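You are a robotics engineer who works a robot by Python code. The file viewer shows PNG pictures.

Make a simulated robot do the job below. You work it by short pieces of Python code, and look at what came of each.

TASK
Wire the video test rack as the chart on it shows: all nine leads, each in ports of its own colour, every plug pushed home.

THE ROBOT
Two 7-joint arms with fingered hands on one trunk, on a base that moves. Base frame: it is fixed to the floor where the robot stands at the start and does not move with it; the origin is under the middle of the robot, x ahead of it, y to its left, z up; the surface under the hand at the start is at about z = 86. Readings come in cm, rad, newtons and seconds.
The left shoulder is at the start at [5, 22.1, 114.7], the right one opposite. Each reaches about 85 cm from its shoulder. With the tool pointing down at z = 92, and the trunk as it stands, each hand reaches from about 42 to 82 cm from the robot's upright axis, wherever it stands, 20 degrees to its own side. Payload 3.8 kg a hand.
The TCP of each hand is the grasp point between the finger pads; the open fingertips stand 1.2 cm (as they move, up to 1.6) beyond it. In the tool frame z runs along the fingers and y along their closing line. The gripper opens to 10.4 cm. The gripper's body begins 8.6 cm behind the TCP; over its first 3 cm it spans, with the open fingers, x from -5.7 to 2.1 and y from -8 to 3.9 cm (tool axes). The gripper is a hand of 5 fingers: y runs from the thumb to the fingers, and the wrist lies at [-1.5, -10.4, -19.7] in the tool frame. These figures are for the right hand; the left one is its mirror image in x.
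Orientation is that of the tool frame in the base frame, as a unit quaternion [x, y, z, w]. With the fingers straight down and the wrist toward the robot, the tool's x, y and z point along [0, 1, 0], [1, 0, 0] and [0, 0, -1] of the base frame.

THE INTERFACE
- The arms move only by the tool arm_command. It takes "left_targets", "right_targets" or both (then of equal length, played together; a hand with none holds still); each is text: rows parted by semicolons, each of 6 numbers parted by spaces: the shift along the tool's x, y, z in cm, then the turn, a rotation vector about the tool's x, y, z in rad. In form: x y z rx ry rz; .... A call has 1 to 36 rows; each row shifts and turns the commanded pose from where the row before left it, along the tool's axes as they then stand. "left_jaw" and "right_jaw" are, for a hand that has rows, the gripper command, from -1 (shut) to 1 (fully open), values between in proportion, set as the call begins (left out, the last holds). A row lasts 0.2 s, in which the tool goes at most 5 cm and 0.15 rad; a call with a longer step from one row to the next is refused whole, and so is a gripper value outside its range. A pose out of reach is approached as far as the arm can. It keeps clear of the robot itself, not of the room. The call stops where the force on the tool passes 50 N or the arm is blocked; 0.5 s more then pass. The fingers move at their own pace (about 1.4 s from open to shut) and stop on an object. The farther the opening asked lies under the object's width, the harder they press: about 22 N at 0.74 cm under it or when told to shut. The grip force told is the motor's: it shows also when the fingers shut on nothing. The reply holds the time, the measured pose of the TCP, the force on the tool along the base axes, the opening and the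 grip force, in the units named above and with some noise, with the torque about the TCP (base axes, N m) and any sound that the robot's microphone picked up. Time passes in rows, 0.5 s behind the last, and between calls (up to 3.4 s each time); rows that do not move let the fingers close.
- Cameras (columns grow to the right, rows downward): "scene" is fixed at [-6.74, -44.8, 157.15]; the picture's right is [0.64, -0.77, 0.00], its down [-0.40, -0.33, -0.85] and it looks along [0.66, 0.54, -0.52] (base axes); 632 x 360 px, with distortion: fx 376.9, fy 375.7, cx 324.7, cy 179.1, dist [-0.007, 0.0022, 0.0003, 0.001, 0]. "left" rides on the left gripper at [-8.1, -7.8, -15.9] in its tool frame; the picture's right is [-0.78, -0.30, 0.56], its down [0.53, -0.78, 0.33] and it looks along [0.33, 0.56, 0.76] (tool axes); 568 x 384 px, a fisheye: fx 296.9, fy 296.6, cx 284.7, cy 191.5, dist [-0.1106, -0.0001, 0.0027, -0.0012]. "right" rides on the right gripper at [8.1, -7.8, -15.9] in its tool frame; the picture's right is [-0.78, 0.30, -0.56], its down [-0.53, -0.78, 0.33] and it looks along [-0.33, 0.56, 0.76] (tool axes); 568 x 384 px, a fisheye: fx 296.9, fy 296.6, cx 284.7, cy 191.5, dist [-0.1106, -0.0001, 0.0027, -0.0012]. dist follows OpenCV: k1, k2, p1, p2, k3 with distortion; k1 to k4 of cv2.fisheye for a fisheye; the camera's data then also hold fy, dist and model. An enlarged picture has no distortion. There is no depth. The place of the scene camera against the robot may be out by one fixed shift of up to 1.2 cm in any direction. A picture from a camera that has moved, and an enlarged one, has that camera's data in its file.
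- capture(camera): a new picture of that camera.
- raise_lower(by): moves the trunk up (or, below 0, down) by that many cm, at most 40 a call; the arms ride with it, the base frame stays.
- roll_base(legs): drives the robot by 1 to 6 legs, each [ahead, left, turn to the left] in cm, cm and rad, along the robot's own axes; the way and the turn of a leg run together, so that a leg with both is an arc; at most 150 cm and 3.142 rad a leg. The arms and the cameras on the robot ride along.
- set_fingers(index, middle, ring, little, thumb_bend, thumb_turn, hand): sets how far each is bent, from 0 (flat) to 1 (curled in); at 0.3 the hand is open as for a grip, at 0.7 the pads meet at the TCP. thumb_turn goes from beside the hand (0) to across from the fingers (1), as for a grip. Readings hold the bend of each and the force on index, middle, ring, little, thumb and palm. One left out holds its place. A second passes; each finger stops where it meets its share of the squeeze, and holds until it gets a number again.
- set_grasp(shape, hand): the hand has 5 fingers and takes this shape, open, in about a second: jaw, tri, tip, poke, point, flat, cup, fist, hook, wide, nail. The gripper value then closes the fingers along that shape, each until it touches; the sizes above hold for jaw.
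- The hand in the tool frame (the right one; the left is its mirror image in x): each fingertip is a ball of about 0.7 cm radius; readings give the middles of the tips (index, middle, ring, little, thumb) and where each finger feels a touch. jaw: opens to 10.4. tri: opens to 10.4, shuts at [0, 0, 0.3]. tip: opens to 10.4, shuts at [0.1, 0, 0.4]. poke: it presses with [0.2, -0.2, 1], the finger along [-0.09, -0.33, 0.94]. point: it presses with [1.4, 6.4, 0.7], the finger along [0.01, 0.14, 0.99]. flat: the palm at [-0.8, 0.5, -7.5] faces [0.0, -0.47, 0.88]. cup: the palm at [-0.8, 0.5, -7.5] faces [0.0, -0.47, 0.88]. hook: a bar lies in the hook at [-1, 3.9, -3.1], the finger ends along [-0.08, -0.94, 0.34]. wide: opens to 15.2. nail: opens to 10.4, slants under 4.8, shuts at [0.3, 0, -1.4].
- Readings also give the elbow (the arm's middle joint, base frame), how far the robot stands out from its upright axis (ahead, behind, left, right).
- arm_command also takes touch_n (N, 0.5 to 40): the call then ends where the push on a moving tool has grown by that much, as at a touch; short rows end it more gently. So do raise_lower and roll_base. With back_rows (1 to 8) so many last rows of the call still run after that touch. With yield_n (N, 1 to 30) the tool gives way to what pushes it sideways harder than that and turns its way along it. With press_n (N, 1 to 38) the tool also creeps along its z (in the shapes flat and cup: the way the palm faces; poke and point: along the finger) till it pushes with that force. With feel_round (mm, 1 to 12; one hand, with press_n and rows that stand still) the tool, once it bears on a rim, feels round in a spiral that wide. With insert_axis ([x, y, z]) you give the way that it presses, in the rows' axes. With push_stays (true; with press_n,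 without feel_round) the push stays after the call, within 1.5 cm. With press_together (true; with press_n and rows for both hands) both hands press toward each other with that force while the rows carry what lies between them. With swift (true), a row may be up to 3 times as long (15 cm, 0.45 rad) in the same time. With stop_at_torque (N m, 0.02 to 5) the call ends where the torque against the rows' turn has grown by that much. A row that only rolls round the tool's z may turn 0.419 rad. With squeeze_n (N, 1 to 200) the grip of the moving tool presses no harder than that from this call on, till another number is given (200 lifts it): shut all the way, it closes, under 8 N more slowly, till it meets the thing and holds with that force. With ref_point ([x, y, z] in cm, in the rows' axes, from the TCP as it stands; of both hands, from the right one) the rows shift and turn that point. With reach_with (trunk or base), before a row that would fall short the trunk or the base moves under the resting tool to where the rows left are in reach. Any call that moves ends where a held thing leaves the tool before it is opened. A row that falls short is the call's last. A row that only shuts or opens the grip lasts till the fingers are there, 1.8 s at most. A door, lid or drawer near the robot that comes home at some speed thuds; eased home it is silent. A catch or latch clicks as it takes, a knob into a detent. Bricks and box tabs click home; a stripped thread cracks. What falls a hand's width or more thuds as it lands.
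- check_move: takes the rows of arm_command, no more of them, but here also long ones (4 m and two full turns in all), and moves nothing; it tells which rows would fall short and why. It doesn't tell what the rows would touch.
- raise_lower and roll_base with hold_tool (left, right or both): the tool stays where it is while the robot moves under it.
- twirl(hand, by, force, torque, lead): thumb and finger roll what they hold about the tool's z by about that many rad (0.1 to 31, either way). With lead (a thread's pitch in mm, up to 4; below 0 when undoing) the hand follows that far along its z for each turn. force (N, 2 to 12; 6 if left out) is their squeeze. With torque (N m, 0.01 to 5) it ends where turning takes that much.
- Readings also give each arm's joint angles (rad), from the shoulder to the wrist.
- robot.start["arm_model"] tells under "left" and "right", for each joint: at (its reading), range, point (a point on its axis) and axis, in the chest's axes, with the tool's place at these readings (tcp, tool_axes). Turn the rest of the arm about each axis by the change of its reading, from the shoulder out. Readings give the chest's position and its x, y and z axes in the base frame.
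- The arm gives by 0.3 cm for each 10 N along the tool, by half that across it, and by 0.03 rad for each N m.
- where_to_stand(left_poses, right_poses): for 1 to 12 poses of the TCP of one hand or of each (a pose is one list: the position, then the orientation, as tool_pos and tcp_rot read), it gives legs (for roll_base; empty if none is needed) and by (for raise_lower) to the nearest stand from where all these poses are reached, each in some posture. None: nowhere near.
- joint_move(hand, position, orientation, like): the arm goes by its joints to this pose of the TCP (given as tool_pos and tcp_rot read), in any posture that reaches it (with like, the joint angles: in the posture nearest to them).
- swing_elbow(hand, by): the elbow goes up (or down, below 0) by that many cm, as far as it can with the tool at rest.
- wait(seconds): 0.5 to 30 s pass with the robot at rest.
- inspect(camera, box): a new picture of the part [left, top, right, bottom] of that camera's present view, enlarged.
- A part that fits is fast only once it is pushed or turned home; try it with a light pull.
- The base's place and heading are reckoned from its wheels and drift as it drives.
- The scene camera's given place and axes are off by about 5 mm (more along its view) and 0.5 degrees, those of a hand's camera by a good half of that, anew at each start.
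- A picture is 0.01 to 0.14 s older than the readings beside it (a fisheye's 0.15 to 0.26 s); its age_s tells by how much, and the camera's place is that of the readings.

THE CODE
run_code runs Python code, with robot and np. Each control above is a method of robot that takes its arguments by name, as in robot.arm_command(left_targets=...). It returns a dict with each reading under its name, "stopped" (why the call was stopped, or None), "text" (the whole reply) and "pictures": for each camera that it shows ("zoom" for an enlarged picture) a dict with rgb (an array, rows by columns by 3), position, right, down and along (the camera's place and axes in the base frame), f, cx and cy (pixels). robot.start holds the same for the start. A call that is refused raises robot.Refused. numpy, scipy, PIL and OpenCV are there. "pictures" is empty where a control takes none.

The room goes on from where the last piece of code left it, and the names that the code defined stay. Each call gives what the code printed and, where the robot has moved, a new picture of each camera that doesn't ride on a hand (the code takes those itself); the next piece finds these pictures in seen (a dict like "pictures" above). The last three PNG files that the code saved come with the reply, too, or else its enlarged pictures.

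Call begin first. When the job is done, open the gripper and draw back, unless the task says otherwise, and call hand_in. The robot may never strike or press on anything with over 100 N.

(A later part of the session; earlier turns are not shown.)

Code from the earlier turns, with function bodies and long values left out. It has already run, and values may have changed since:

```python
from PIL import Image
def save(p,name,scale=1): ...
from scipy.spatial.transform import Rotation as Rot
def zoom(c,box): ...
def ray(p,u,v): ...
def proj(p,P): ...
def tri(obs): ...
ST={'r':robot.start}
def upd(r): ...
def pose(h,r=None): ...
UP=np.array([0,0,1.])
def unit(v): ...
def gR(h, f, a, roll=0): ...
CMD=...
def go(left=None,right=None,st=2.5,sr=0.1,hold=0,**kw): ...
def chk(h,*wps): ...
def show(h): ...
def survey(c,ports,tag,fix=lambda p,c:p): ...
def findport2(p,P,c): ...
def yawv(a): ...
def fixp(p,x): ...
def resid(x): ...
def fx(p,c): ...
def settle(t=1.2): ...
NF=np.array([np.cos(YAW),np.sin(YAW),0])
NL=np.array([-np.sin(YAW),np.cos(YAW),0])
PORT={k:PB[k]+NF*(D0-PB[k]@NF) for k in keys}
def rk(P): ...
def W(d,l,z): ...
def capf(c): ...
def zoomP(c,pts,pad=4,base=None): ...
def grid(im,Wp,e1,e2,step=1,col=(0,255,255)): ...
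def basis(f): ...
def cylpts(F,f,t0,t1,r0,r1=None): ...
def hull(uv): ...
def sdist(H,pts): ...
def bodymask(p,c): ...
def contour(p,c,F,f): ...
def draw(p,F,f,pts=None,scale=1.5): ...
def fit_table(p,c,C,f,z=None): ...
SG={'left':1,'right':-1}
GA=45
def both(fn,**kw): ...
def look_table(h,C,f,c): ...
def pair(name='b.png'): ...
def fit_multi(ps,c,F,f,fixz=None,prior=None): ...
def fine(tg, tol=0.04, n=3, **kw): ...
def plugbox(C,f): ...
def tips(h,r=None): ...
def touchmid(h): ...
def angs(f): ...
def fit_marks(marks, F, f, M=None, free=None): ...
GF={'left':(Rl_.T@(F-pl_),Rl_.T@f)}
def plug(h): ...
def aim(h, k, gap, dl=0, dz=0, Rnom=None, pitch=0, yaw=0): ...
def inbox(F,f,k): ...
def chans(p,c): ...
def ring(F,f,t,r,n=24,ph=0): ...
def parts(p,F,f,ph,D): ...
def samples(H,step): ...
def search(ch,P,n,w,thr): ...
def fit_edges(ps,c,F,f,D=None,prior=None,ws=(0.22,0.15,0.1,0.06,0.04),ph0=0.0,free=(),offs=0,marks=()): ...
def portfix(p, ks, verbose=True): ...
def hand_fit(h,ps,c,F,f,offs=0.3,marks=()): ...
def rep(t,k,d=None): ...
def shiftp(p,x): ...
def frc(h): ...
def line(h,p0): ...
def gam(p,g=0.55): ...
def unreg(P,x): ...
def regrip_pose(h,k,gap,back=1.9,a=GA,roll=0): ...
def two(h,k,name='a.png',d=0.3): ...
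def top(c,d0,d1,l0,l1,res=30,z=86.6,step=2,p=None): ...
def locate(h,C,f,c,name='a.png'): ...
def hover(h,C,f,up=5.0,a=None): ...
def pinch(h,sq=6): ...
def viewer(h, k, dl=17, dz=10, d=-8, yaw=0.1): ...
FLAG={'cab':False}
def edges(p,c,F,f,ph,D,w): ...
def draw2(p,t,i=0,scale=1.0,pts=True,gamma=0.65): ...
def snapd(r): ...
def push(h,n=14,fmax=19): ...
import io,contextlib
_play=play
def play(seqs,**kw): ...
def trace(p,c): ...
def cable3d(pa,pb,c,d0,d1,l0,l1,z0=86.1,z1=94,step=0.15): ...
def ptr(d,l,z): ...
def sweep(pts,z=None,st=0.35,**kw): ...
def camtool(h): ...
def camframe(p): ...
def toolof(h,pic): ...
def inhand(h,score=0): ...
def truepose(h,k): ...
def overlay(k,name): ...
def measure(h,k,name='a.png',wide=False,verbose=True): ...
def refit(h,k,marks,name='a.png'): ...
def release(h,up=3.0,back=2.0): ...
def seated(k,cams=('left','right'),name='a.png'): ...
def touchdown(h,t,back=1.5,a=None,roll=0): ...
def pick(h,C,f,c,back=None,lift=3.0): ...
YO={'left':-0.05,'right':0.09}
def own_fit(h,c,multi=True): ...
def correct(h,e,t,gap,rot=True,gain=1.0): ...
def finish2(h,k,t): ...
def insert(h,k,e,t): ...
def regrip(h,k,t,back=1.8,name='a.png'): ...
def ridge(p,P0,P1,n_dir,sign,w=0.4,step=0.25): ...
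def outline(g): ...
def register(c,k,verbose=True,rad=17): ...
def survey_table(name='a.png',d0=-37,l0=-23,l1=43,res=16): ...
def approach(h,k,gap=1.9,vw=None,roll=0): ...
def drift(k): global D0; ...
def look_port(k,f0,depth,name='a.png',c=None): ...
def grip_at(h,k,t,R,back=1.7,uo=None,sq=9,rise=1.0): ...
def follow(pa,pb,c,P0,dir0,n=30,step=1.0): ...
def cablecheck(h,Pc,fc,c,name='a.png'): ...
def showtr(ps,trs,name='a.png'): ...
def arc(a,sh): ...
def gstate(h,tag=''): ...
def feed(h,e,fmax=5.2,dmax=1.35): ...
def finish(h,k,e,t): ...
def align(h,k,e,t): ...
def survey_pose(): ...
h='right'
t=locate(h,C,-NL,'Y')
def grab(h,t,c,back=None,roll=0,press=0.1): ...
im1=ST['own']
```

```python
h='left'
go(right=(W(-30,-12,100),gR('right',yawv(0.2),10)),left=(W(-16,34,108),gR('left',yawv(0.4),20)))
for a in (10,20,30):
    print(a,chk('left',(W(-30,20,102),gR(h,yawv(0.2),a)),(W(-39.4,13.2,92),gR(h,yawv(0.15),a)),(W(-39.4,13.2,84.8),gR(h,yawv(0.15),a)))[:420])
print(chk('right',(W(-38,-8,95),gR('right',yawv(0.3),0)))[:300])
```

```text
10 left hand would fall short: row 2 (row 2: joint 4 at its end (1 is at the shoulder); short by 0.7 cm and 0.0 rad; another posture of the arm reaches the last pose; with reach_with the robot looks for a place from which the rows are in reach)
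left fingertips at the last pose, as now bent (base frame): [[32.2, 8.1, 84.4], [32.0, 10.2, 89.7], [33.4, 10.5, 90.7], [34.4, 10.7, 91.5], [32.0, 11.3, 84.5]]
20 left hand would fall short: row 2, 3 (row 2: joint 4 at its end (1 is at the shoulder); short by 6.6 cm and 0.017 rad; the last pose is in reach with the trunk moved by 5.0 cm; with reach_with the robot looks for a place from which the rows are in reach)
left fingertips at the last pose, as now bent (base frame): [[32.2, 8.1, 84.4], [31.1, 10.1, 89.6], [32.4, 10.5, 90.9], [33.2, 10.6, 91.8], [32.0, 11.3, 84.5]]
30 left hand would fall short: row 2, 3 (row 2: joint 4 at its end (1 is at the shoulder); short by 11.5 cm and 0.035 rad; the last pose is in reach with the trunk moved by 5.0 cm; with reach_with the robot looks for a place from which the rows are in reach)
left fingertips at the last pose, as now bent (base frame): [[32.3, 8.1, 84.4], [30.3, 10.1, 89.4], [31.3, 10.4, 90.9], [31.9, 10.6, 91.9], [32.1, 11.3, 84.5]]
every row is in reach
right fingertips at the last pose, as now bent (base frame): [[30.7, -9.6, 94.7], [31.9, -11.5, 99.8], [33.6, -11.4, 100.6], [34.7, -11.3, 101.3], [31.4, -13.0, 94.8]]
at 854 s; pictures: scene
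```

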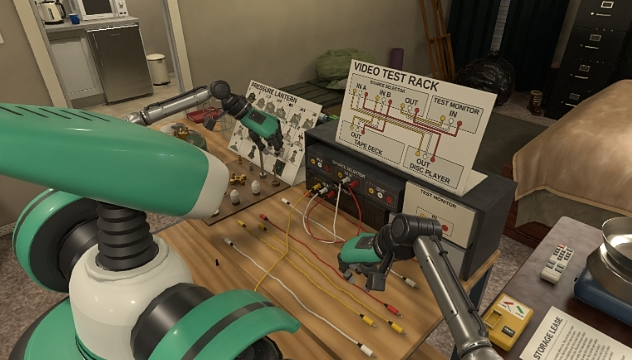

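```python
r=upd(robot.raise_lower(by=12)); print(r['chest position'],r['chest axes'],r['left_tool_pos'],r['right_tool_pos'],r['trunk travel left (down, up)'])
for hh in SG: CMD[hh]=pose(hh)
for a in (15,25):
    print(a,chk('left',(W(-30,20,102),gR(h,yawv(0.2),a)),(W(-39.4,13.2,92),gR(h,yawv(0.15),a)),(W(-39.4,13.2,84.8),gR(h,yawv(0.15),a)))[:300])
print(chk('right',(W(-36,-6,96),gR('right',yawv(0.3),10)))[:300])
```

```text
[-1.98, 0.05, 127.52] [[0.9994, 0.0, -0.0343], [0.0, 1.0, -0.0001], [0.0343, 0.0001, 0.9994]] [57.16, 28.46, 119.76] [38.76, -16.0, 112.0] [-34.7, 10.9]
15 every row is in reach
left fingertips at the last pose, as now bent (base frame): [[32.1, 8.2, 84.8], [31.5, 10.2, 90.0], [32.8, 10.6, 91.2], [33.7, 10.7, 92.1], [31.9, 11.4, 84.8]]
25 every row is in reach
left fingertips at the last pose, as now bent (base frame): [[32.1, 8.2, 84.8], [30.6, 10.2, 89.9], [31.7, 10.5, 91.3], [32.5, 10.7, 92.3], [31.9, 11.4, 84.9]]
every row is in reach
right fingertips at the last pose, as now bent (base frame): [[32.9, -7.7, 95.7], [33.3, -9.8, 100.9], [34.8, -9.8, 102.0], [35.8, -9.7, 102.9], [33.6, -11.1, 95.8]]
at 856 s; pictures: scene
```

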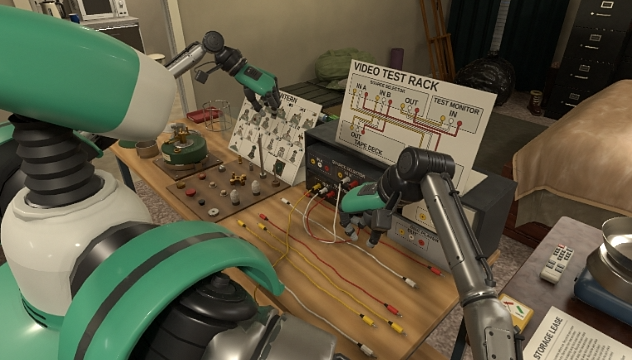

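```python
import inspect
show('left'); show('right')
```

```text
left pos [57.16, 28.46, 119.76] err [0. 0. 0.] F [-0.4, 0.0, -0.6] open 1.75 grip 0.0 ff [0.0, 0.0, 0.0, 0.0, 0.1, 0.1] q [1.304, 0.948, -0.787, 1.452, 1.616, -1.405, -0.963]
right pos [38.76, -16.0, 112.0] err [0. 0. 0.] F [-0.3, 1.1, 0.2] open 1.85 grip 0.1 ff [0.1, 0.0, 0.0, 0.0, 0.0, 0.0] q [0.967, 1.122, -0.717, 2.096, 1.826, -1.368, -0.86]
at 856 s; pictures: none, as the robot has not moved
```

```python
go(left=(W(-33,20,102),gR('left',yawv(0.15),20)),right=(W(-36,-6,100),gR('right',yawv(0.3),10)),st=2.0)
settle(); show('left'); show('right'); pair('b.png')
```

```text
left pos [38.73, 16.17, 102.31] err [-0.23 -0.02  0.31] F [0.15, 0.32, -0.04] open 1.75 grip 0.1 ff [0.0, 0.0, 0.1, 0.0, 0.1, 0.0] q [0.742, 1.309, -0.859, 2.267, 1.517, -0.892, -0.819]
right pos [33.13, -9.33, 100.1] err [-0.25  0.05  0.1 ] F [0.05, 0.0, -0.09] open 1.85 grip 0.0 ff [0.1, 0.0, 0.1, 0.1, 0.1, 0.0] q [0.738, 1.056, -0.895, 2.244, 1.543, -1.143, -0.857]
at 861 s; pictures: scene, b.png
```

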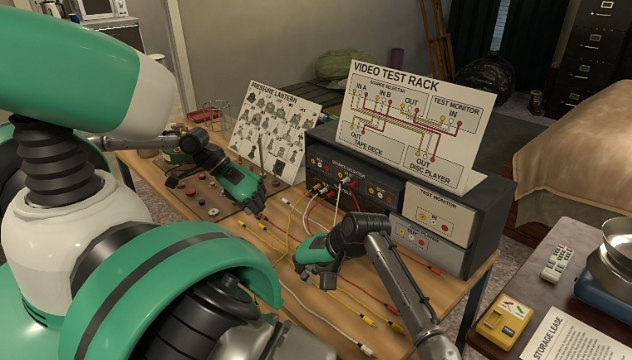

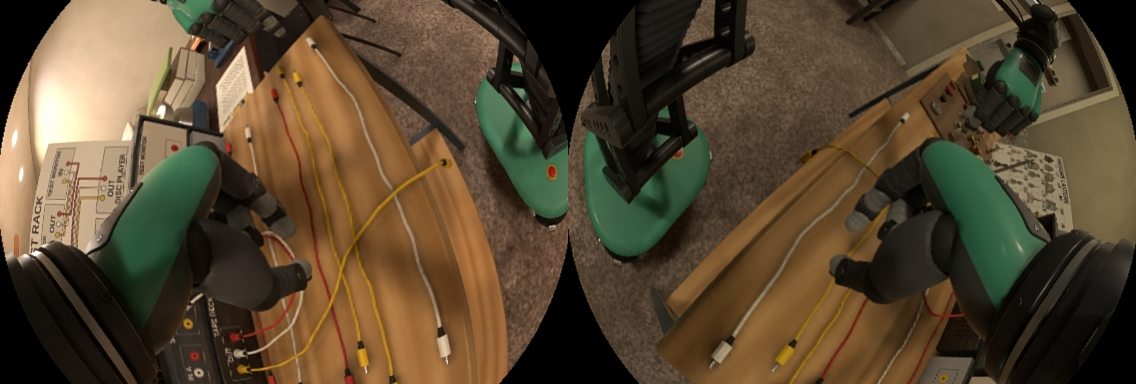

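```python
Pc=W(-39.4,13,85)
box=[Pc+UP*3.5,Pc-UP*3.5,Pc+NL*3.5,Pc-NL*3.5,Pc+NF*4,Pc-NF*3]
za=zoomP('left',box); zb=zoomP('right',box)
Image.fromarray(np.hstack([gam(za,0.7),gam(zb,0.7)]) if za['rgb'].shape[0]==zb['rgb'].shape[0] else gam(za,0.7)).save('a.png')
print(za['rgb'].shape,zb['rgb'].shape,rk(za['position']),rk(zb['position']))
print(proj(za,[Pc]),proj(zb,[Pc]))
```

```text
(568, 568, 3) (568, 568, 3) [-47.21  25.38 114.55] [-44.16 -16.97 114.82]
[280.63 287.22] [279.88 264.89]
at 861 s; pictures: a.png
```

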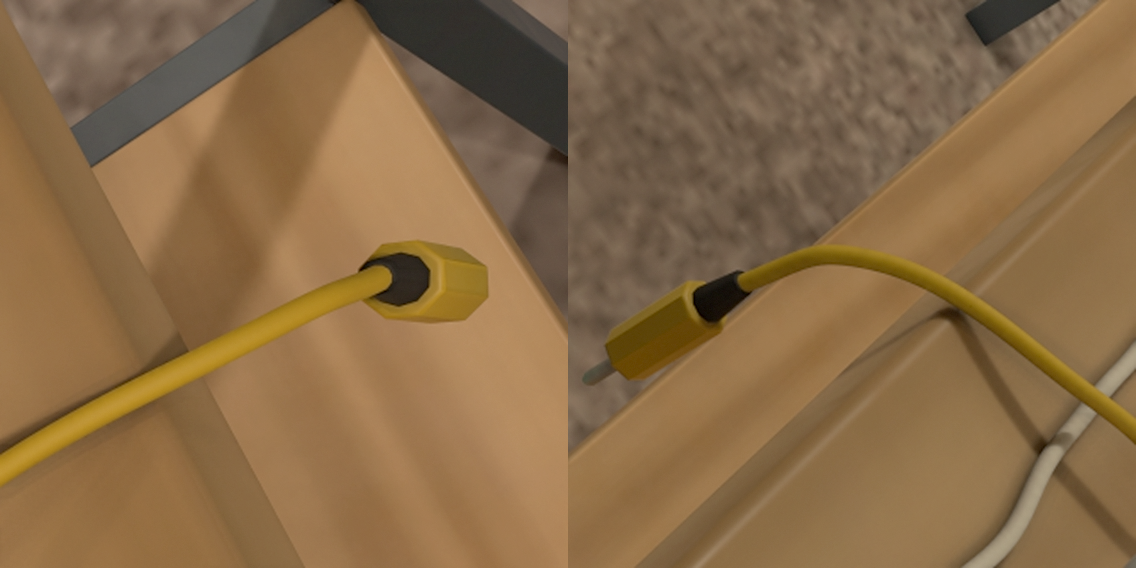

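```python
for nm,(a,b) in dict(boot=((380,278),(175,282)),rear=((402,280),(140,308)),front=((462,288),(52,361))).items():
    X,e=tri([(za,*a),(zb,*b)]); print(nm,rk(X),np.round(e,2))
Xr,_=tri([(za,402,280),(zb,140,308)]); Xf,_=tri([(za,462,288),(zb,52,361)])
FLAG['cab']=False
best=None
for ph in (0,np.pi/8):
    t=fit_edges([za,zb],'Y',Xf,unit(Xf-Xr),ph0=ph,offs=1.0)
    if best is None or t['score']>best['score']: best=t
t=best; print(rk(t['F']),rk(t['C']),[t['f']@NF,t['f']@NL,t['f'][2]],t['score'],t['offs'])
Image.fromarray(np.hstack([draw2(z,t,i,0.8,pts=False,gamma=0.6) for i,z in enumerate([za,zb])])).save('a.png')
tr=follow(za,zb,'Y',Xr-t['f']*1.6,unit(-t['f']+NF*0.5),n=9); print(np.round([rk(x) for x in tr],2))
```

```text
boot [-40.09  12.66  82.6 ] [0.09 0.09]
rear [-40.04  12.43  81.51] [0.06 0.06]
front [-40.08  11.96  78.73] [0.03 0.03]
[-39.96  11.94  79.14] [-39.97  12.18  80.36] [np.float64(0.008189994799844225), np.float64(-0.19501559276163072), np.float64(-0.9807659468828475)] 361.2458896245307 [array([0., 0., 0.]), array([-0.2 ,  0.01, -0.03])]
[[-40.07  12.75  83.09]
 [-39.83  13.03  84.05]
 [-39.54  13.33  84.96]
 [-38.78  13.58  85.73]
 [-37.89  13.72  86.31]
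 [-36.96  13.8   86.76]
 [-35.98  13.94  87.04]
 [-35.04  14.03  87.36]
 [-34.1   14.15  87.69]]
at 861 s; pictures: a.png
```

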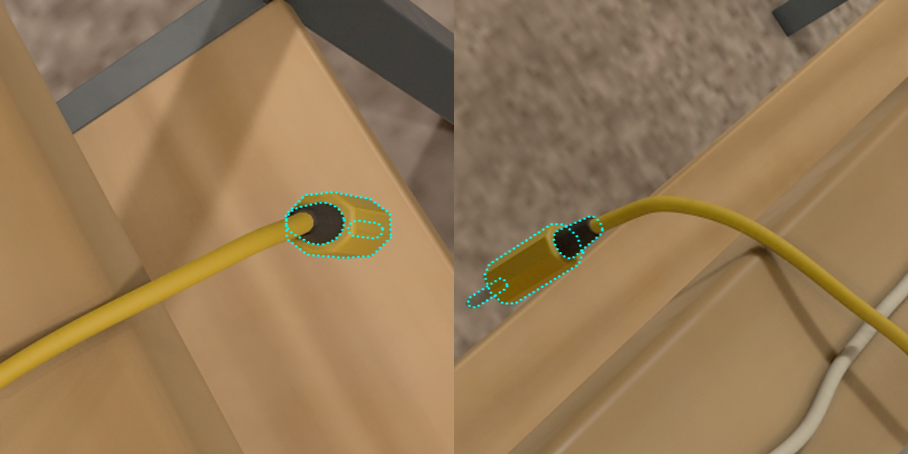

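```python
def lineint(pa,a1,a2,pb,b1,b2):
    o1,d1=ray(pa,*a1); _,d2=ray(pa,*a2); n1=unit(np.cross(d1,d2))
    out=[]
    for b in (b1,b2):
        o,d=ray(pb,*b); s=((o1-o)@n1)/(d@n1); out.append(rk(o+d*s))
    return np.round(out,1)
print('lower board edge',lineint(za,(385,50),(560,322),zb,(1130-568,5),(572-568,450)))
print('table edge',lineint(za,(20,30),(300,560),zb,(1130-568,110),(650-568,560)))
print(ST['r']['left_fingertips'], ST['r']['left_elbow'] if 'left_elbow' in ST['r'] else None)
for yaw in (-0.15,0.1):
  for a in (30,38,45):
    R=gR('left',yawv(yaw),a)
    print(yaw,a,chk('left',(W(-41,13,92),R),(W(-40.1,12.3,81),R))[:260])
```

```text
lower board edge [[-22.6 183.4 -24.8]
 [-34.4  36.8  41.6]]
table edge [[-37.5  25.3  83.8]
 [-37.6   5.7  83.8]]
[[0.0, 1.55, 0.46], [0.89, -0.4, -4.82], [2.45, -0.74, -5.63], [3.62, -0.81, -6.18], [0.04, -1.57, 0.22]] [9.88, 49.71, 121.25]
-0.15 30 every row is in reach
left fingertips at the last pose, as now bent (base frame): [[30.8, 7.4, 81.0], [29.6, 9.8, 86.0], [30.6, 9.8, 87.5], [31.3, 9.8, 88.5], [31.6, 10.5, 81.1]]
-0.15 38 every row is in reach
left fingertips at the last pose, as now bent (base frame): [[30.9, 7.4, 81.1], [29.0, 9.9, 85.7], [29.8, 10.0, 87.3], [30.3, 10.0, 88.5], [31.6, 10.5, 81.1]]
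-0.15 45 every row is in reach
left fingertips at the last pose, as now bent (base frame): [[30.9, 7.4, 81.1], [28.5, 10.1, 85.4], [29.1, 10.2, 87.1], [29.5, 10.2, 88.3], [31.6, 10.5, 81.2]]
0.1 30 every row is in reach
left fingertips at the last pose, as now bent (base frame): [[31.2, 7.4, 81.0], [29.4, 9.4, 86.0], [30.4, 9.7, 87.5], [31.1, 9.8, 88.5], [31.2, 10.6, 81.1]]
0.1 38 every row is in reach
left fingertips at the last pose, as now bent (base frame): [[31.3, 7.4, 81.0], [28.8, 9.4, 85.7], [29.6, 9.7, 87.3], [30.1, 9.8, 88.5], [31.2, 10.6, 81.1]]
0.1 45 every row is in reach
left fingertips at the last pose, as now bent (base frame): [[31.3, 7.4, 81.1], [28.3, 9.4, 85.4], [28.9, 9.7, 87.1], [29.2, 9.8, 88.3], [31.2, 10.6, 81.2]]
at 861 s; pictures: scene
```

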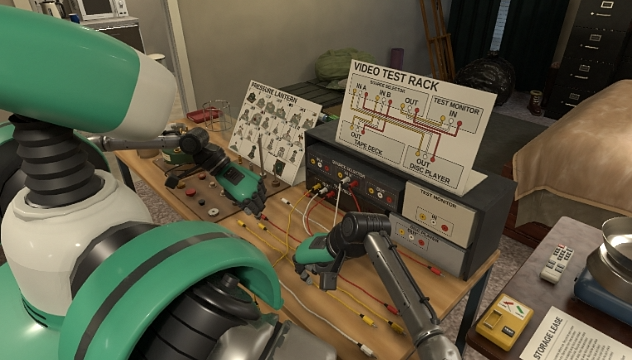

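```python
Rh=Rot.from_rotvec(-NF*0.15).as_matrix()@gR('left',yawv(0.0),44)
print('y.f',Rh[:,1]@t['f'])
Cg=t['C']-t['f']*0.1; th=t
go(left=(W(-44,13.5,95),Rh),left_jaw=-0.5,squeeze_n=200,st=1.5)
r=go(left=(Cg-Rh[:,2]*3.2,Rh),st=0.8,touch_n=3); print(r['stopped']); settle(); show('left')
box=[Cg+UP*4.5,Cg-UP*3,Cg+NL*3.5,Cg-NL*3.5,Cg+NF*3,Cg-NF*4]
za=zoomP('left',box); zb=zoomP('right',box)
t=fit_edges([za,zb],'Y',th['F'],th['f'],ph0=th['ph'],offs=1.0); print(rk(t['C']),t['score'],t['offs'])
Image.fromarray(np.hstack([draw2(z,t,i,0.8,pts=False,gamma=0.6) for i,z in enumerate([za,zb])])).save('a.png')
p,R=pose('left'); print('plug in tool',R.T@(t['C']-p),R.T@t['f'])
```

```text
y.f 0.04626194637337991
pose error left [5.14 2.11 3.28] 0.208
pose error left [2.97 3.25 3.21] 0.205
None
left pos [32.05, 12.96, 85.96] err [2.98 3.27 3.23] F [-0.09, -0.06, 0.02] open 2.56 grip 0.1 ff [0.1, 0.1, 0.0, 0.0, 0.1, 0.1] q [0.293, 1.279, -1.107, 2.232, 0.703, -0.253, -0.67]
[-40.15  12.06  80.39] 390.91830166481424 [array([0., 0., 0.]), array([-0.01,  0.01, -0.  ])]
plug in tool [-3.99  3.41  4.48] [-0.55  0.11  0.83]
at 869 s; pictures: scene, a.png
```

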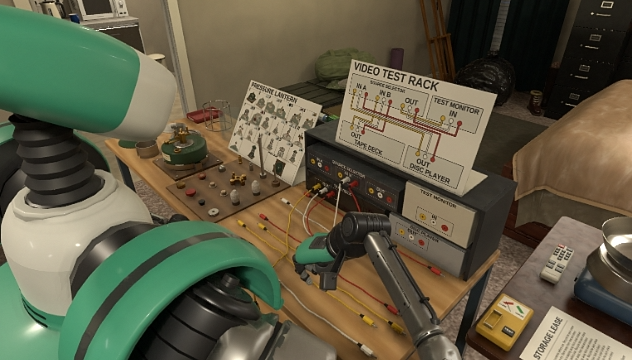

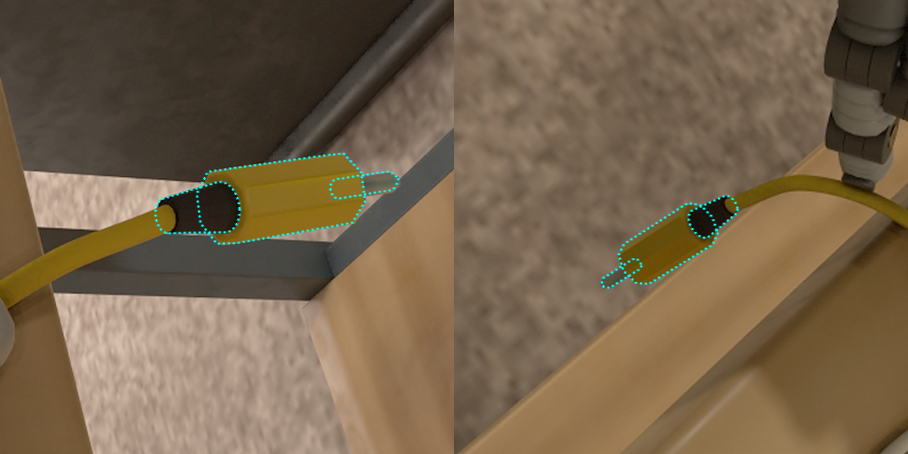

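```python
ps_=[ ]
for i in range(4):
    settle(0.5); ps_.append(pose('left'))
CMD['left']=(np.mean([p for p,R in ps_],0),Rot.from_matrix([R for p,R in ps_]).mean().as_matrix())
p,R=CMD['left']; print(rk(p)); print(np.round([[v@NF,v@NL,v[2]] for v in R.T],2))
Cg=t['C']-t['f']*0.1; th=t
for a in (25,30,35):
    Rh=Rot.from_rotvec(-NF*0.1).as_matrix()@gR('left',yawv(0.0),a)
    print(a,chk('left',(p+UP*2.5-NF*1.5,R),(W(-42,13,88),Rh),(Cg-Rh[:,2]*3.2,Rh),(Cg,Rh))[:400])
```

```text
[-39.55  16.09  85.97]
[[ 0.83  0.12  0.54]
 [ 0.08 -0.99  0.1 ]
 [ 0.55 -0.04 -0.83]]
25 every row is in reach
left fingertips at the last pose, as now bent (base frame): [[30.9, 6.9, 80.3], [29.9, 9.9, 85.1], [31.0, 10.2, 86.6], [31.8, 10.3, 87.6], [31.3, 11.0, 80.0]]
30 every row is in reach
left fingertips at the last pose, as now bent (base frame): [[31.0, 6.9, 80.4], [29.5, 9.9, 85.0], [30.5, 10.2, 86.5], [31.2, 10.4, 87.6], [31.3, 11.0, 80.1]]
35 every row is in reach
left fingertips at the last pose, as now bent (base frame): [[31.0, 6.9, 80.4], [29.1, 9.9, 84.8], [30.0, 10.3, 86.4], [30.5, 10.4, 87.6], [31.4, 11.0, 80.1]]
at 871 s; pictures: scene
```

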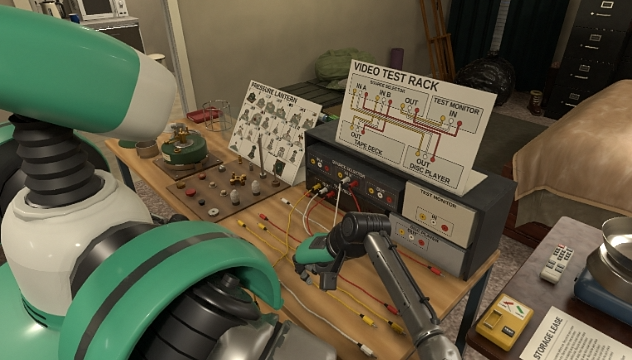

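```python
def play(seqs,**kw):
    buf=io.StringIO()
    with contextlib.redirect_stdout(buf): r=_play(seqs,**kw)
    bad=[]
    for l in buf.getvalue().splitlines():
        if l.startswith('pose error'):
            hh=l.split()[2]
            if np.linalg.norm(pose(hh)[0]-CMD[hh][0])<1.2 and float(l.split()[-1])<0.04: continue
            bad.append(hh)
        print(l[:110])
    if bad:
        for hh in bad: CMD[hh]=pose(hh)
        raise RuntimeError('fell short: '+str(bad)+' '+r['text'][:300])
    return r
Rh=Rot.from_rotvec(-NF*0.1).as_matrix()@gR('left',yawv(0.0),35)
p,R=CMD['left']
go(left=(p+UP*2.5-NF*1.5,R),st=0.8); go(left=(W(-42,13,88),Rh),st=0.8)
r=go(left=(Cg-Rh[:,2]*2.6,Rh),st=0.5,touch_n=3); print(r['stopped']); settle(); show('left')
za=zoomP('left',box); zb=zoomP('right',box)
t=fit_edges([za,zb],'Y',th['F'],th['f'],ph0=th['ph'],offs=1.0); print(rk(t['C']),t['score'],t['offs'])
Image.fromarray(np.hstack([draw2(z,t,i,0.8,pts=False,gamma=0.6) for i,z in enumerate([za,zb])])).save('a.png')
p,R=pose('left'); print('plug in tool',R.T@(t['C']-p),R.T@t['f'])
```

```text
None
left pos [29.53, 9.23, 82.82] err [-0.06 -0.16  0.21] F [-0.16, 0.04, 0.05] open 2.56 grip 0.1 ff [0.0, 0.0, 0.0, 0.0, 0.0, 0.1] q [0.204, 1.145, -1.126, 2.173, 0.515, -0.255, -0.668]
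[-40.12  12.1   80.42] 385.5455333018255 [array([0., 0., 0.]), array([-0.04, -0.02, -0.03])]
plug in tool [-0.09 -0.18  2.86] [-0.56  0.11  0.82]
at 877 s; pictures: scene, a.png
```

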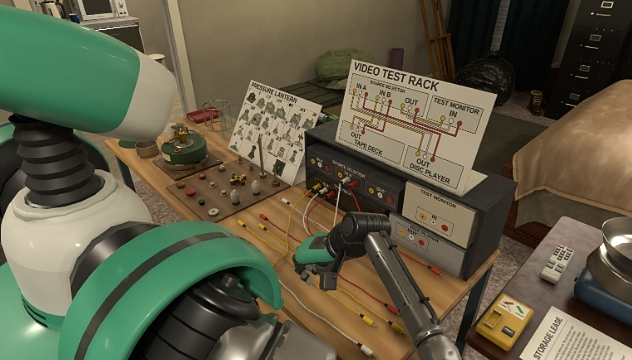

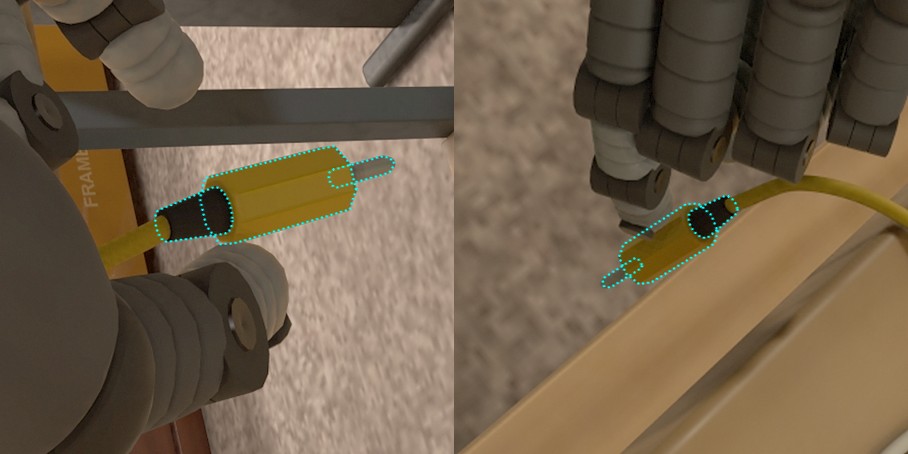

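```python
p,R=CMD['left']
r=go(left=(p+R@np.array([-0.05,-0.12,2.65]),R),st=0.3,touch_n=2.5); print(r['stopped']); settle(0.8)
za=zoomP('left',box); zb=zoomP('right',box)
t=fit_edges([za,zb],'Y',th['F'],th['f'],ph0=th['ph'],offs=1.0); print(rk(t['C']),t['score'],t['offs'])
p,R=pose('left'); v=R.T@(t['C']-p); print('plug in tool',v,R.T@t['f'])
if abs(v[0])<0.35 and abs(v[2]-0.25)<0.4:
    pinch('left',6); settle(0.8); gstate('left')
za=zoomP('left',box); zb=zoomP('right',box)
t=fit_edges([za,zb],'Y',th['F'],th['f'],ph0=th['ph'],offs=1.0); print(rk(t['C']),t['score'],t['offs'])
Image.fromarray(np.hstack([draw2(z,t,i,0.8,pts=False,gamma=0.6) for i,z in enumerate([za,zb])])).save('a.png')
```

```text
None
[-40.17  12.05  80.33] 236.50527760886337 [array([0., 0., 0.]), array([0.02, 0.02, 0.02])]
plug in tool [-0.02 -0.07  0.24] [-0.56  0.11  0.82]
left pinch open 0.88 ff 5.1 5.0 F [ 0.1 -0.   0.1] z 80.54 [[-0.14, 0.99, 0.4], [0.04, -1.19, 0.29]] [[-0.05, 0.63, 0.47], [0.01, -0.68, 0.32]]
 open 0.88 N 5.0 5.0 motor 5.8 F [-0.   0.2 -0.1] [[-0.14, 0.99, 0.4], [0.04, -1.19, 0.29]] [[-0.03, 0.59, 0.37], [-0.01, -0.71, 0.27]]
[-40.19  12.14  80.31] 219.12528008633058 [array([0., 0., 0.]), array([0.02, 0.02, 0.03])]
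at 884 s; pictures: scene, a.png
```

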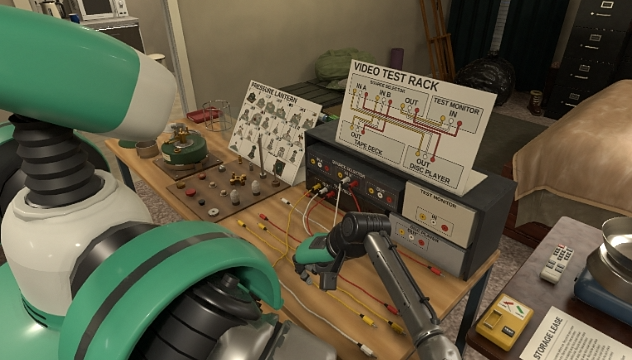

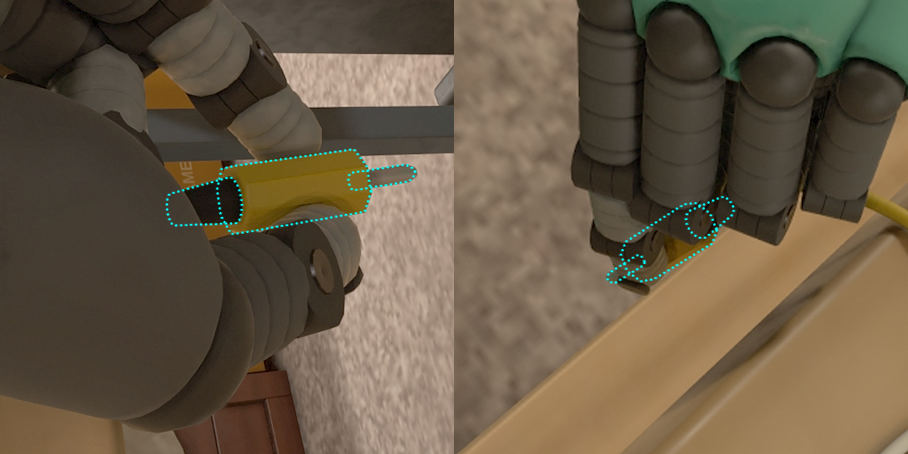

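```python
import linecache
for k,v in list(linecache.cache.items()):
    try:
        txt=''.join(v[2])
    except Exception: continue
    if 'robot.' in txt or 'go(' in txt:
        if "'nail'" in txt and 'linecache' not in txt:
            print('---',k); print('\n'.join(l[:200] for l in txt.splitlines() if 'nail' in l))
p,R=CMD['left']
WP=[(W(-40.2,12.2,86),R),(W(-38.5,11.5,91),gR('left',yawv(0.2),20)),(W(-34,7,92),gR('left',yawv(0.8),5)),(W(-31,3,91),gR('left',yawv(1.25),-15)),(W(-31,3,88),gR('left',yawv(1.25),-15))]
print(chk('left',*WP))
print(chk('right',(W(-28,-19,102),gR('right',yawv(-0.3),20))))
```

```text
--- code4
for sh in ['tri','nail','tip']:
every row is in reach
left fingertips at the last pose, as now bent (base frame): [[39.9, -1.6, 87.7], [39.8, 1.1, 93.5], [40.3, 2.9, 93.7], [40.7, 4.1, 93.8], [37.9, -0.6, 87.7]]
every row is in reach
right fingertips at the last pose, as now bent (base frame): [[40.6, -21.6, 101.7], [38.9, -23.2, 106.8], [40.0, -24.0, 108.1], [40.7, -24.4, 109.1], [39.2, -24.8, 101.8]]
at 884 s; pictures: scene
```

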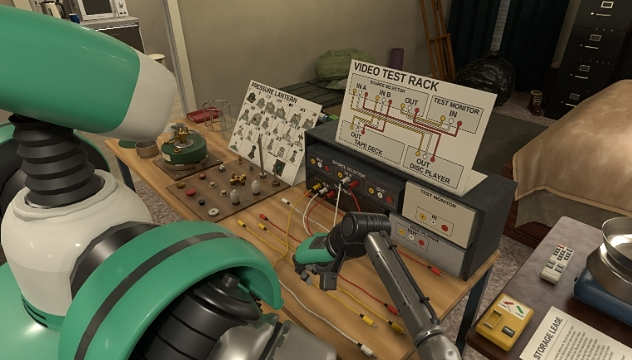

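```python
go(right=(W(-28,-19,102),gR('right',yawv(-0.3),20)),st=2)
for i,w in enumerate(WP[:4]):
    r=go(left=w,st=0.6,sr=0.06); gstate('left',str(i))
settle(); pair('b.png')
```

```text
0 open 0.88 N 5.0 5.0 motor 5.7 F [-0.2 -0.8 -0.7] [[-0.14, 0.99, 0.4], [0.04, -1.19, 0.29]] [[-0.03, 0.57, 0.43], [-0.03, -0.68, 0.35]]
1 open 0.88 N 4.9 5.0 motor 6.0 F [-0.5  0.2 -1.4] [[-0.14, 0.99, 0.4], [0.04, -1.19, 0.29]] [[-0.14, 0.59, 0.39], [0.02, -0.59, 0.36]]
2 open 0.93 N 5.4 5.4 motor 5.7 F [ 0.6  0.2 -0.8] [[-0.14, 0.99, 0.4], [-0.02, -1.33, 0.31]] [[-0.12, 0.52, 0.33], [-0.02, -0.71, 0.32]]
3 open 0.89 N 5.3 5.4 motor 6.0 F [ 0.  -0.2  0.5] [[-0.14, 0.99, 0.4], [0.05, -1.25, 0.25]] [[-0.09, 0.56, 0.38], [0.03, -0.63, 0.3]]
at 897 s; pictures: scene, b.png
```

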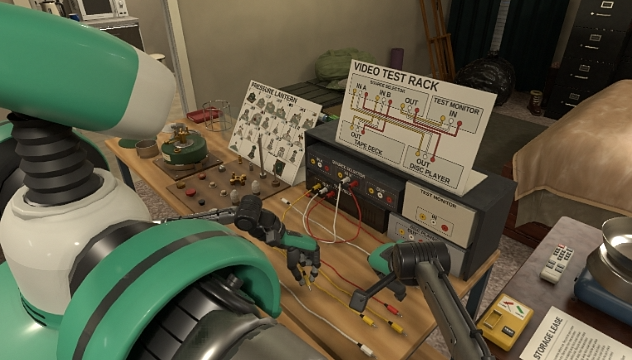

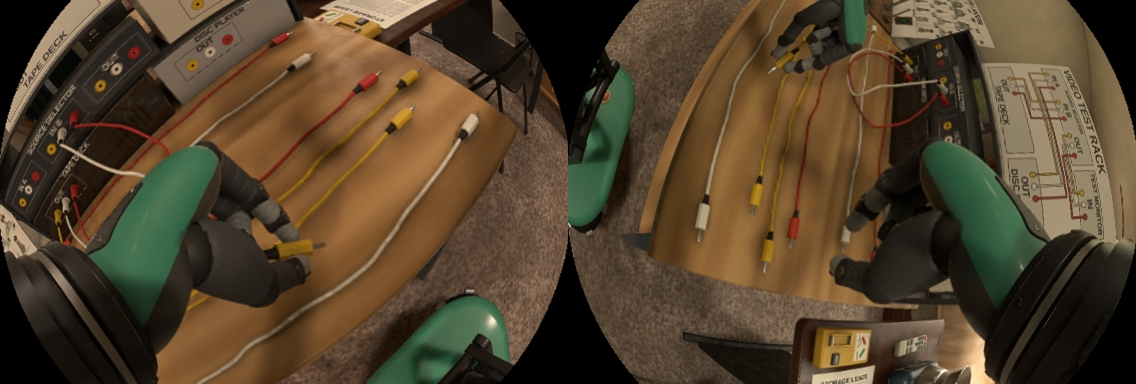

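```python
p,R=pose('left'); Cn=p+R@np.array([0,-0.1,0.25]); fn=R@np.array([-0.6,0.05,0.8])
box=[Cn+UP*3.5,Cn-UP*4.5,Cn+NL*6,Cn-NL*4,Cn+NF*4,Cn-NF*4]
za=zoomP('left',box); zb=zoomP('right',box); best=None
for dp in (-0.3,0,0.3):
    g=unit(fn+R[:,0]*dp); t=fit_edges([za,zb],'Y',Cn+g*1.24,g,offs=1.0)
    if best is None or t['score']>best['score']: best=t
t=best; print(rk(t['C']),t['score'],t['offs'],'tool',R.T@(t['C']-p),R.T@t['f'],'pin',rk(t['F']+t['f']*1.35))
Image.fromarray(np.hstack([draw2(z,t,i,0.8,pts=False,gamma=0.6) for i,z in enumerate([za,zb])])).save('a.png')
Image.fromarray(top('left',-39,-10,-22,10,res=22)).save('b.png')
```

```text
[-31.37   2.58  91.04] 284.80727668045853 [array([0., 0., 0.]), array([0.01, 0.02, 0.01])] tool [-0.14 -0.06  0.13] [-0.55  0.04  0.83] pin [-31.88   0.72  89.31]
at 897 s; pictures: a.png, b.png
```

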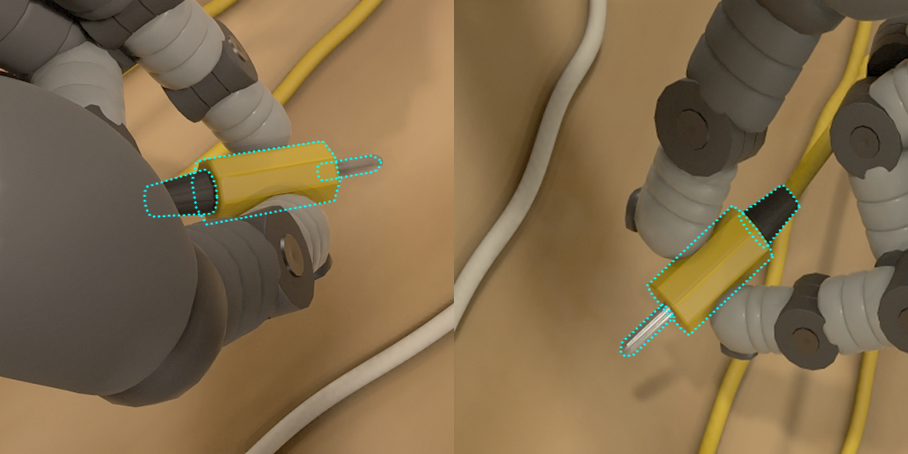

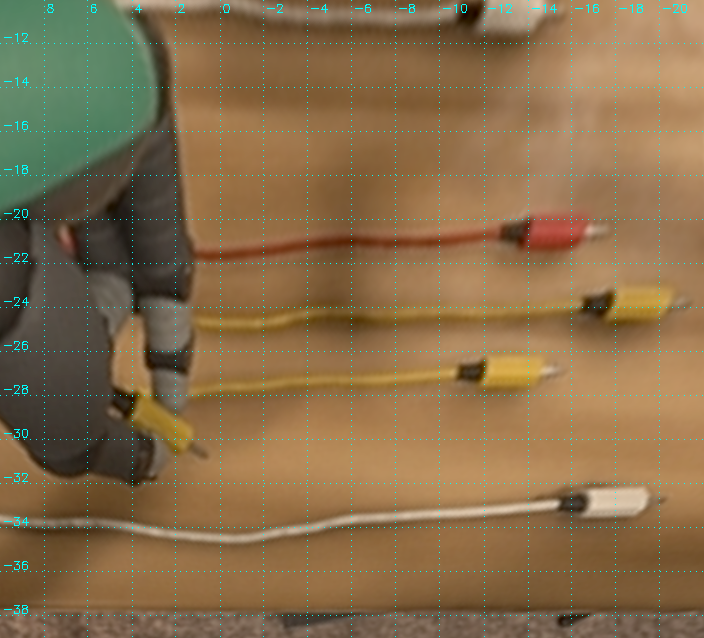

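```python
print([ (j['range'],j['at']) for j in robot.start['arm_model']['left']['joints']] if 'joints' in robot.start['arm_model']['left'] else robot.start['arm_model']['left'])
ft=R.T@t['f']; Ft=R.T@(t['F']-p)
def Rroll(phi,f=NF):
    yv=unit(np.array([0,1,0])-ft*ft[1]); A=np.stack([ft,yv,np.cross(ft,yv)],1)
    l=np.cross(UP,f); yw=-np.cos(phi)*l-np.sin(phi)*UP; B=np.stack([f,yw,np.cross(f,yw)],1); return B@A.T
for phi in (45,70,90,120,150,180):
    Rq=Rroll(np.radians(phi)); P=PORT['BY']-Rq@Ft
    print(phi,chk('left',(W(-28,10,103),CMD['left'][1]),(W(-20,21,103),Rq),(P-NF*6,Rq),(P,Rq))[:420].replace('\n',' | '))
```

```text
{'at': [1.95651, 0.89919, -0.86341, 1.90503, 1.44915, -2.0101, 0.89064], 'range': [[-1.15192, 2.96706], [-0.40143, 2.56563], [-2.56563, 2.56563], [0.03491, 2.51327], [-2.86234, 2.86234], [-2.00713, 2.00713], [-3.00197, 3.00197]], 'point': [[3.97, 15.21, 0.02], [3.97, 22.11, 0.02], [9.02, 28.97, 2.08], [21.71, 43.57, 9.31], [24.68, 37.91, 18.14], [26.92, 22.22, 33.83], [30.82, 22.22, 29.95]], 'axis': [[0.0, -1.0, 0.0], [-0.3764, 0.0, 0.9265], [-0.5765, -0.7828, -0.2342], [0.7574, -0.4043, -0.5127], [-0.1006, 0.7036, -0.7034], [-0.5486, -0.6291, -0.5508], [-0.7085, -0.0001, 0.7058]], 'slides': [False, False, False, False, False, False, False], 'tcp': [40.04, 20.72, 15.78], 'tool_axes': [[-0.0002, 1.0, 0.0], [0.99, 0.0002, 0.1411], [0.1411, 0.0, -0.99]]}
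45 every row is in reach | left fingertips at the last pose, as now bent (base frame): [[70.7, 13.6, 98.5], [65.2, 16.8, 97.3], [63.6, 16.3, 98.1], [62.5, 16.0, 98.6], [70.7, 15.2, 100.1]]
70 every row is in reach | left fingertips at the last pose, as now bent (base frame): [[70.8, 14.0, 98.2], [65.3, 17.4, 98.2], [63.7, 16.6, 98.6], [62.5, 16.1, 98.9], [70.6, 14.7, 100.3]]
90 every row is in reach | left fingertips at the last pose, as now bent (base frame): [[70.8, 14.3, 98.0], [65.3, 17.6, 99.0], [63.7, 16.7, 99.2], [62.5, 16.1, 99.2], [70.6, 14.3, 100.3]]
120 every row is in reach | left fingertips at the last pose, as now bent (base frame): [[70.9, 14.9, 98.1], [65.3, 17.3, 100.3], [63.7, 16.5, 99.9], [62.5, 15.9, 99.6], [70.5, 13.7, 100.1]]
150 every row is in reach | left fingertips at the last pose, as now bent (base frame): [[70.9, 15.3, 98.4], [65.2, 16.4, 101.3], [63.6, 15.9, 100.4], [62.5, 15.6, 99.8], [70.5, 13.3, 99.5]]
180 every row is in reach | left fingertips at the last pose, as now bent (base frame): [[70.9, 15.5, 98.9], [65.1, 15.1, 101.6], [63.5, 15.2, 100.6], [62.4, 15.2, 99.9], [70.5, 13.3, 98.9]]
at 897 s; pictures: scene
```

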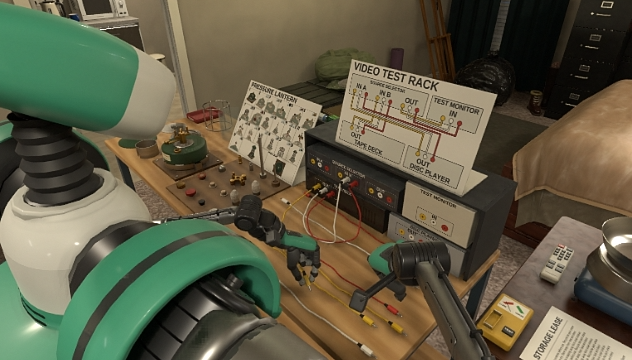

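```python
def Rgen(ft,phi,yaw,pitch=0):
    f=yawv(np.radians(yaw))*np.cos(np.radians(pitch))+UP*np.sin(np.radians(pitch))
    yv=unit(np.array([0,1,0])-ft*ft[1]); A=np.stack([ft,yv,np.cross(ft,yv)],1)
    l=unit(np.cross(UP,f)); u=np.cross(f,l); phi=np.radians(phi); yw=-np.cos(phi)*l-np.sin(phi)*u
    return np.stack([f,yw,np.cross(f,yw)],1)@A.T
GF['left']=(Ft,ft)
WP=[(W(-30,6,97),Rgen(ft,180,-92,-22)),(W(-26,12,103),Rgen(ft,155,-58,-5)),(W(-19,19,104),Rgen(ft,130,-22)),(W(-11,21.7,102),Rgen(ft,120,0))]
print(chk('left',*WP)[:100])
for i,w in enumerate(WP[:2]):
    r=go(left=w,st=0.7,sr=0.05); gstate('left',str(i)); print(ST['r']['left_joints'] if 'left_joints' in ST['r'] else '',ST['r']['left_elbow'])
settle(); show('left'); pair('b.png')
```

```text
every row is in reach
left fingertips at the last pose, as now bent (base frame): [[61.3, 15.8, 101.
0 open 0.89 N 5.2 5.3 motor 6.0 F [-0.1 -0.   0.4] [[-0.14, 0.99, 0.4], [0.05, -1.25, 0.25]] [[-0.09, 0.59, 0.33], [-0.02, -0.67, 0.39]]
 [9.65, 37.55, 103.87]
1 open 0.89 N 5.4 5.3 motor 6.3 F [0.3 0.2 0. ] [[-0.14, 0.99, 0.4], [0.05, -1.25, 0.25]] [[-0.11, 0.51, 0.43], [0.02, -0.73, 0.3]]
 [8.44, 34.94, 101.88]
left pos [45.03, 7.39, 103.16] err [-0.09 -0.14  0.16] F [0.16, 0.04, -0.04] open 0.89 grip 5.8 ff [5.5, 0.0, 0.0, 0.0, 5.3, 0.0] q [0.182, 0.489, -0.283, 2.22, 0.63, -1.349, 1.559]
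at 904 s; pictures: scene, b.png
```

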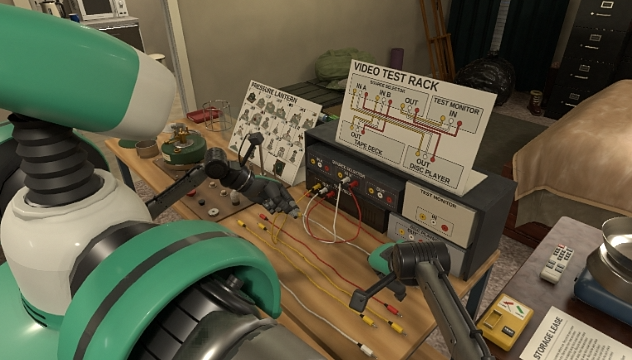

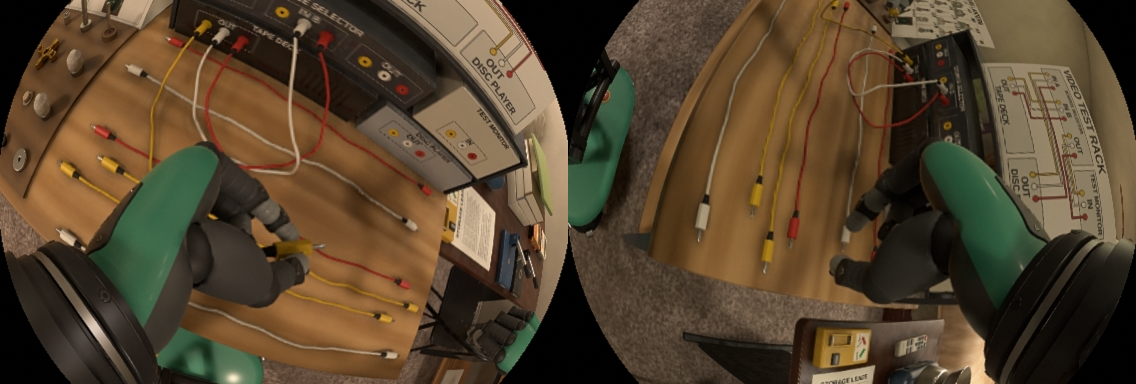

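```python
r=upd(robot.swing_elbow(hand='left',by=8)); print(r['left_elbow'],r['stopped']); show('left')
print(chk('left',*WP[2:])[:60])
for i,w in enumerate(WP[2:]):
    r=go(left=w,st=0.7,sr=0.05); gstate('left',str(i)); print(ST['r']['left_elbow'])
settle(); show('left')
print(chk('right',viewer('left','BY'))[:60])
go(right=viewer('left','BY'),st=2); settle(); pair('b.png')
```

```text
[11.91, 43.77, 110.18] None
left pos [44.99, 7.28, 103.2] err [-0.13 -0.25  0.2 ] F [-0.9, -0.8, -0.5] open 0.88 grip 5.7 ff [5.5, 0.0, 0.1, 0.0, 5.4, 0.0] q [0.422, 0.881, -0.611, 2.217, 0.766, -1.091, 1.88]
every row is in reach
left fingertips at the last pose, as n
0 open 0.88 N 5.3 5.2 motor 5.6 F [ 0.   0.  -0.6] [[-0.17, 1.15, 0.41], [-0.02, -1.16, 0.36]] [[0.0, 0.62, 0.43], [0.04, -0.49, 0.31]]
[12.26, 40.88, 107.02]
1 open 0.88 N 5.2 5.1 motor 5.6 F [ 0.5  0.2 -0.1] [[-0.17, 1.15, 0.41], [-0.02, -1.16, 0.36]] [[-0.07, 0.64, 0.38], [0.0, -0.53, 0.27]]
[15.26, 34.16, 104.72]
left pos [60.71, 15.44, 102.08] err [-0.31 -0.25  0.08] F [-0.3, 0.15, -0.17] open 0.88 grip 5.5 ff [5.2, 0.1, 0.0, 0.0, 5.2, 0.0] q [0.461, 0.463, -0.403, 1.798, 0.426, -1.239, 2.726]
every row is in reach
right fingertips at the last pose, as 
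at 918 s; pictures: scene, b.png
```

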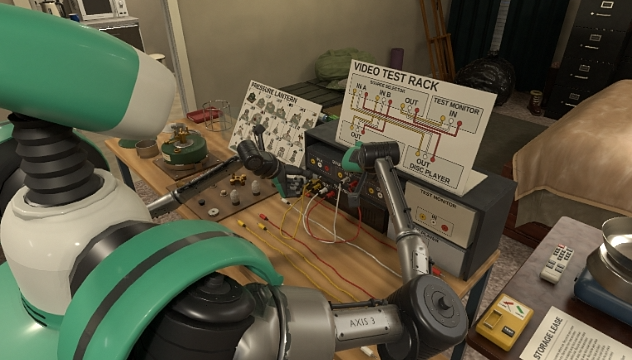

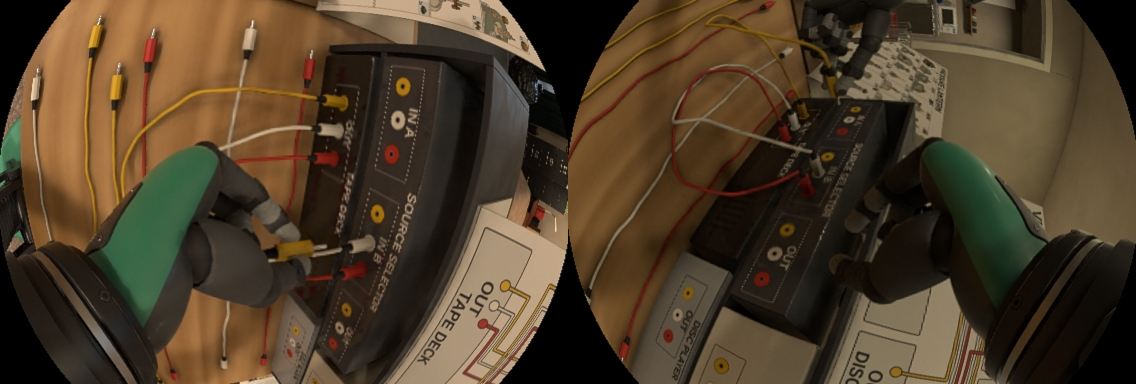

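```python
h='left'; k='BY'
tg=aim(h,k,1.9,Rnom=Rgen(ft,112,0)); print(chk(h,tg)[:40])
r=go(left=tg,st=0.8,sr=0.05,hold=1,touch_n=4); print(r['stopped']); settle(); show(h)
go(left=(None,None),left_jaw=-1,squeeze_n=9,hold=3); gstate(h)
e,t=measure(h,k,wide=True)
```

```text
every row is in reach
left fingertips at
None
left pos [67.07, 14.77, 99.02] err [-0.24 -0.29  0.14] F [0.01, -0.05, 0.1] open 0.82 grip 3.9 ff [3.7, 0.0, 0.1, 0.0, 3.6, 0.0] q [0.586, 0.337, -0.386, 1.438, 0.531, -1.051, 2.608]
 open 0.82 N 5.9 5.8 motor 5.6 F [ 0.   0.  -0.2] [[-0.08, 1.01, 0.38], [-0.04, -1.24, 0.3]] [[-0.11, 0.62, 0.36], [0.03, -0.74, 0.28]]
  reg left ['AY', 'AW', 'AR', 'BY', 'OY', 'OW', 'OR'] AAAABBBBOOOOTTTT shift [-0.06, 0.15, 0.03] res [0.004, 0.01, 0.016]
  reg right ['AY', 'AR', 'BY', 'OY', 'OW', 'OR'] AAABBBBOOOOTTT shift [-0.02, 0.07, -0.15] res [0.004, 0.009, 0.012]
tip-port (d,l,z) [-1.986, -0.315, 0.187] yaw,pitch [0.7 4.8] score 276 offs [ 0. -0. -0.]
  in hand: grip 1.45 behind front, axis u -0.11 y 0.00 pitch -79.9 yaw -2.2 score 0
at 924 s; pictures: scene, a.png
```

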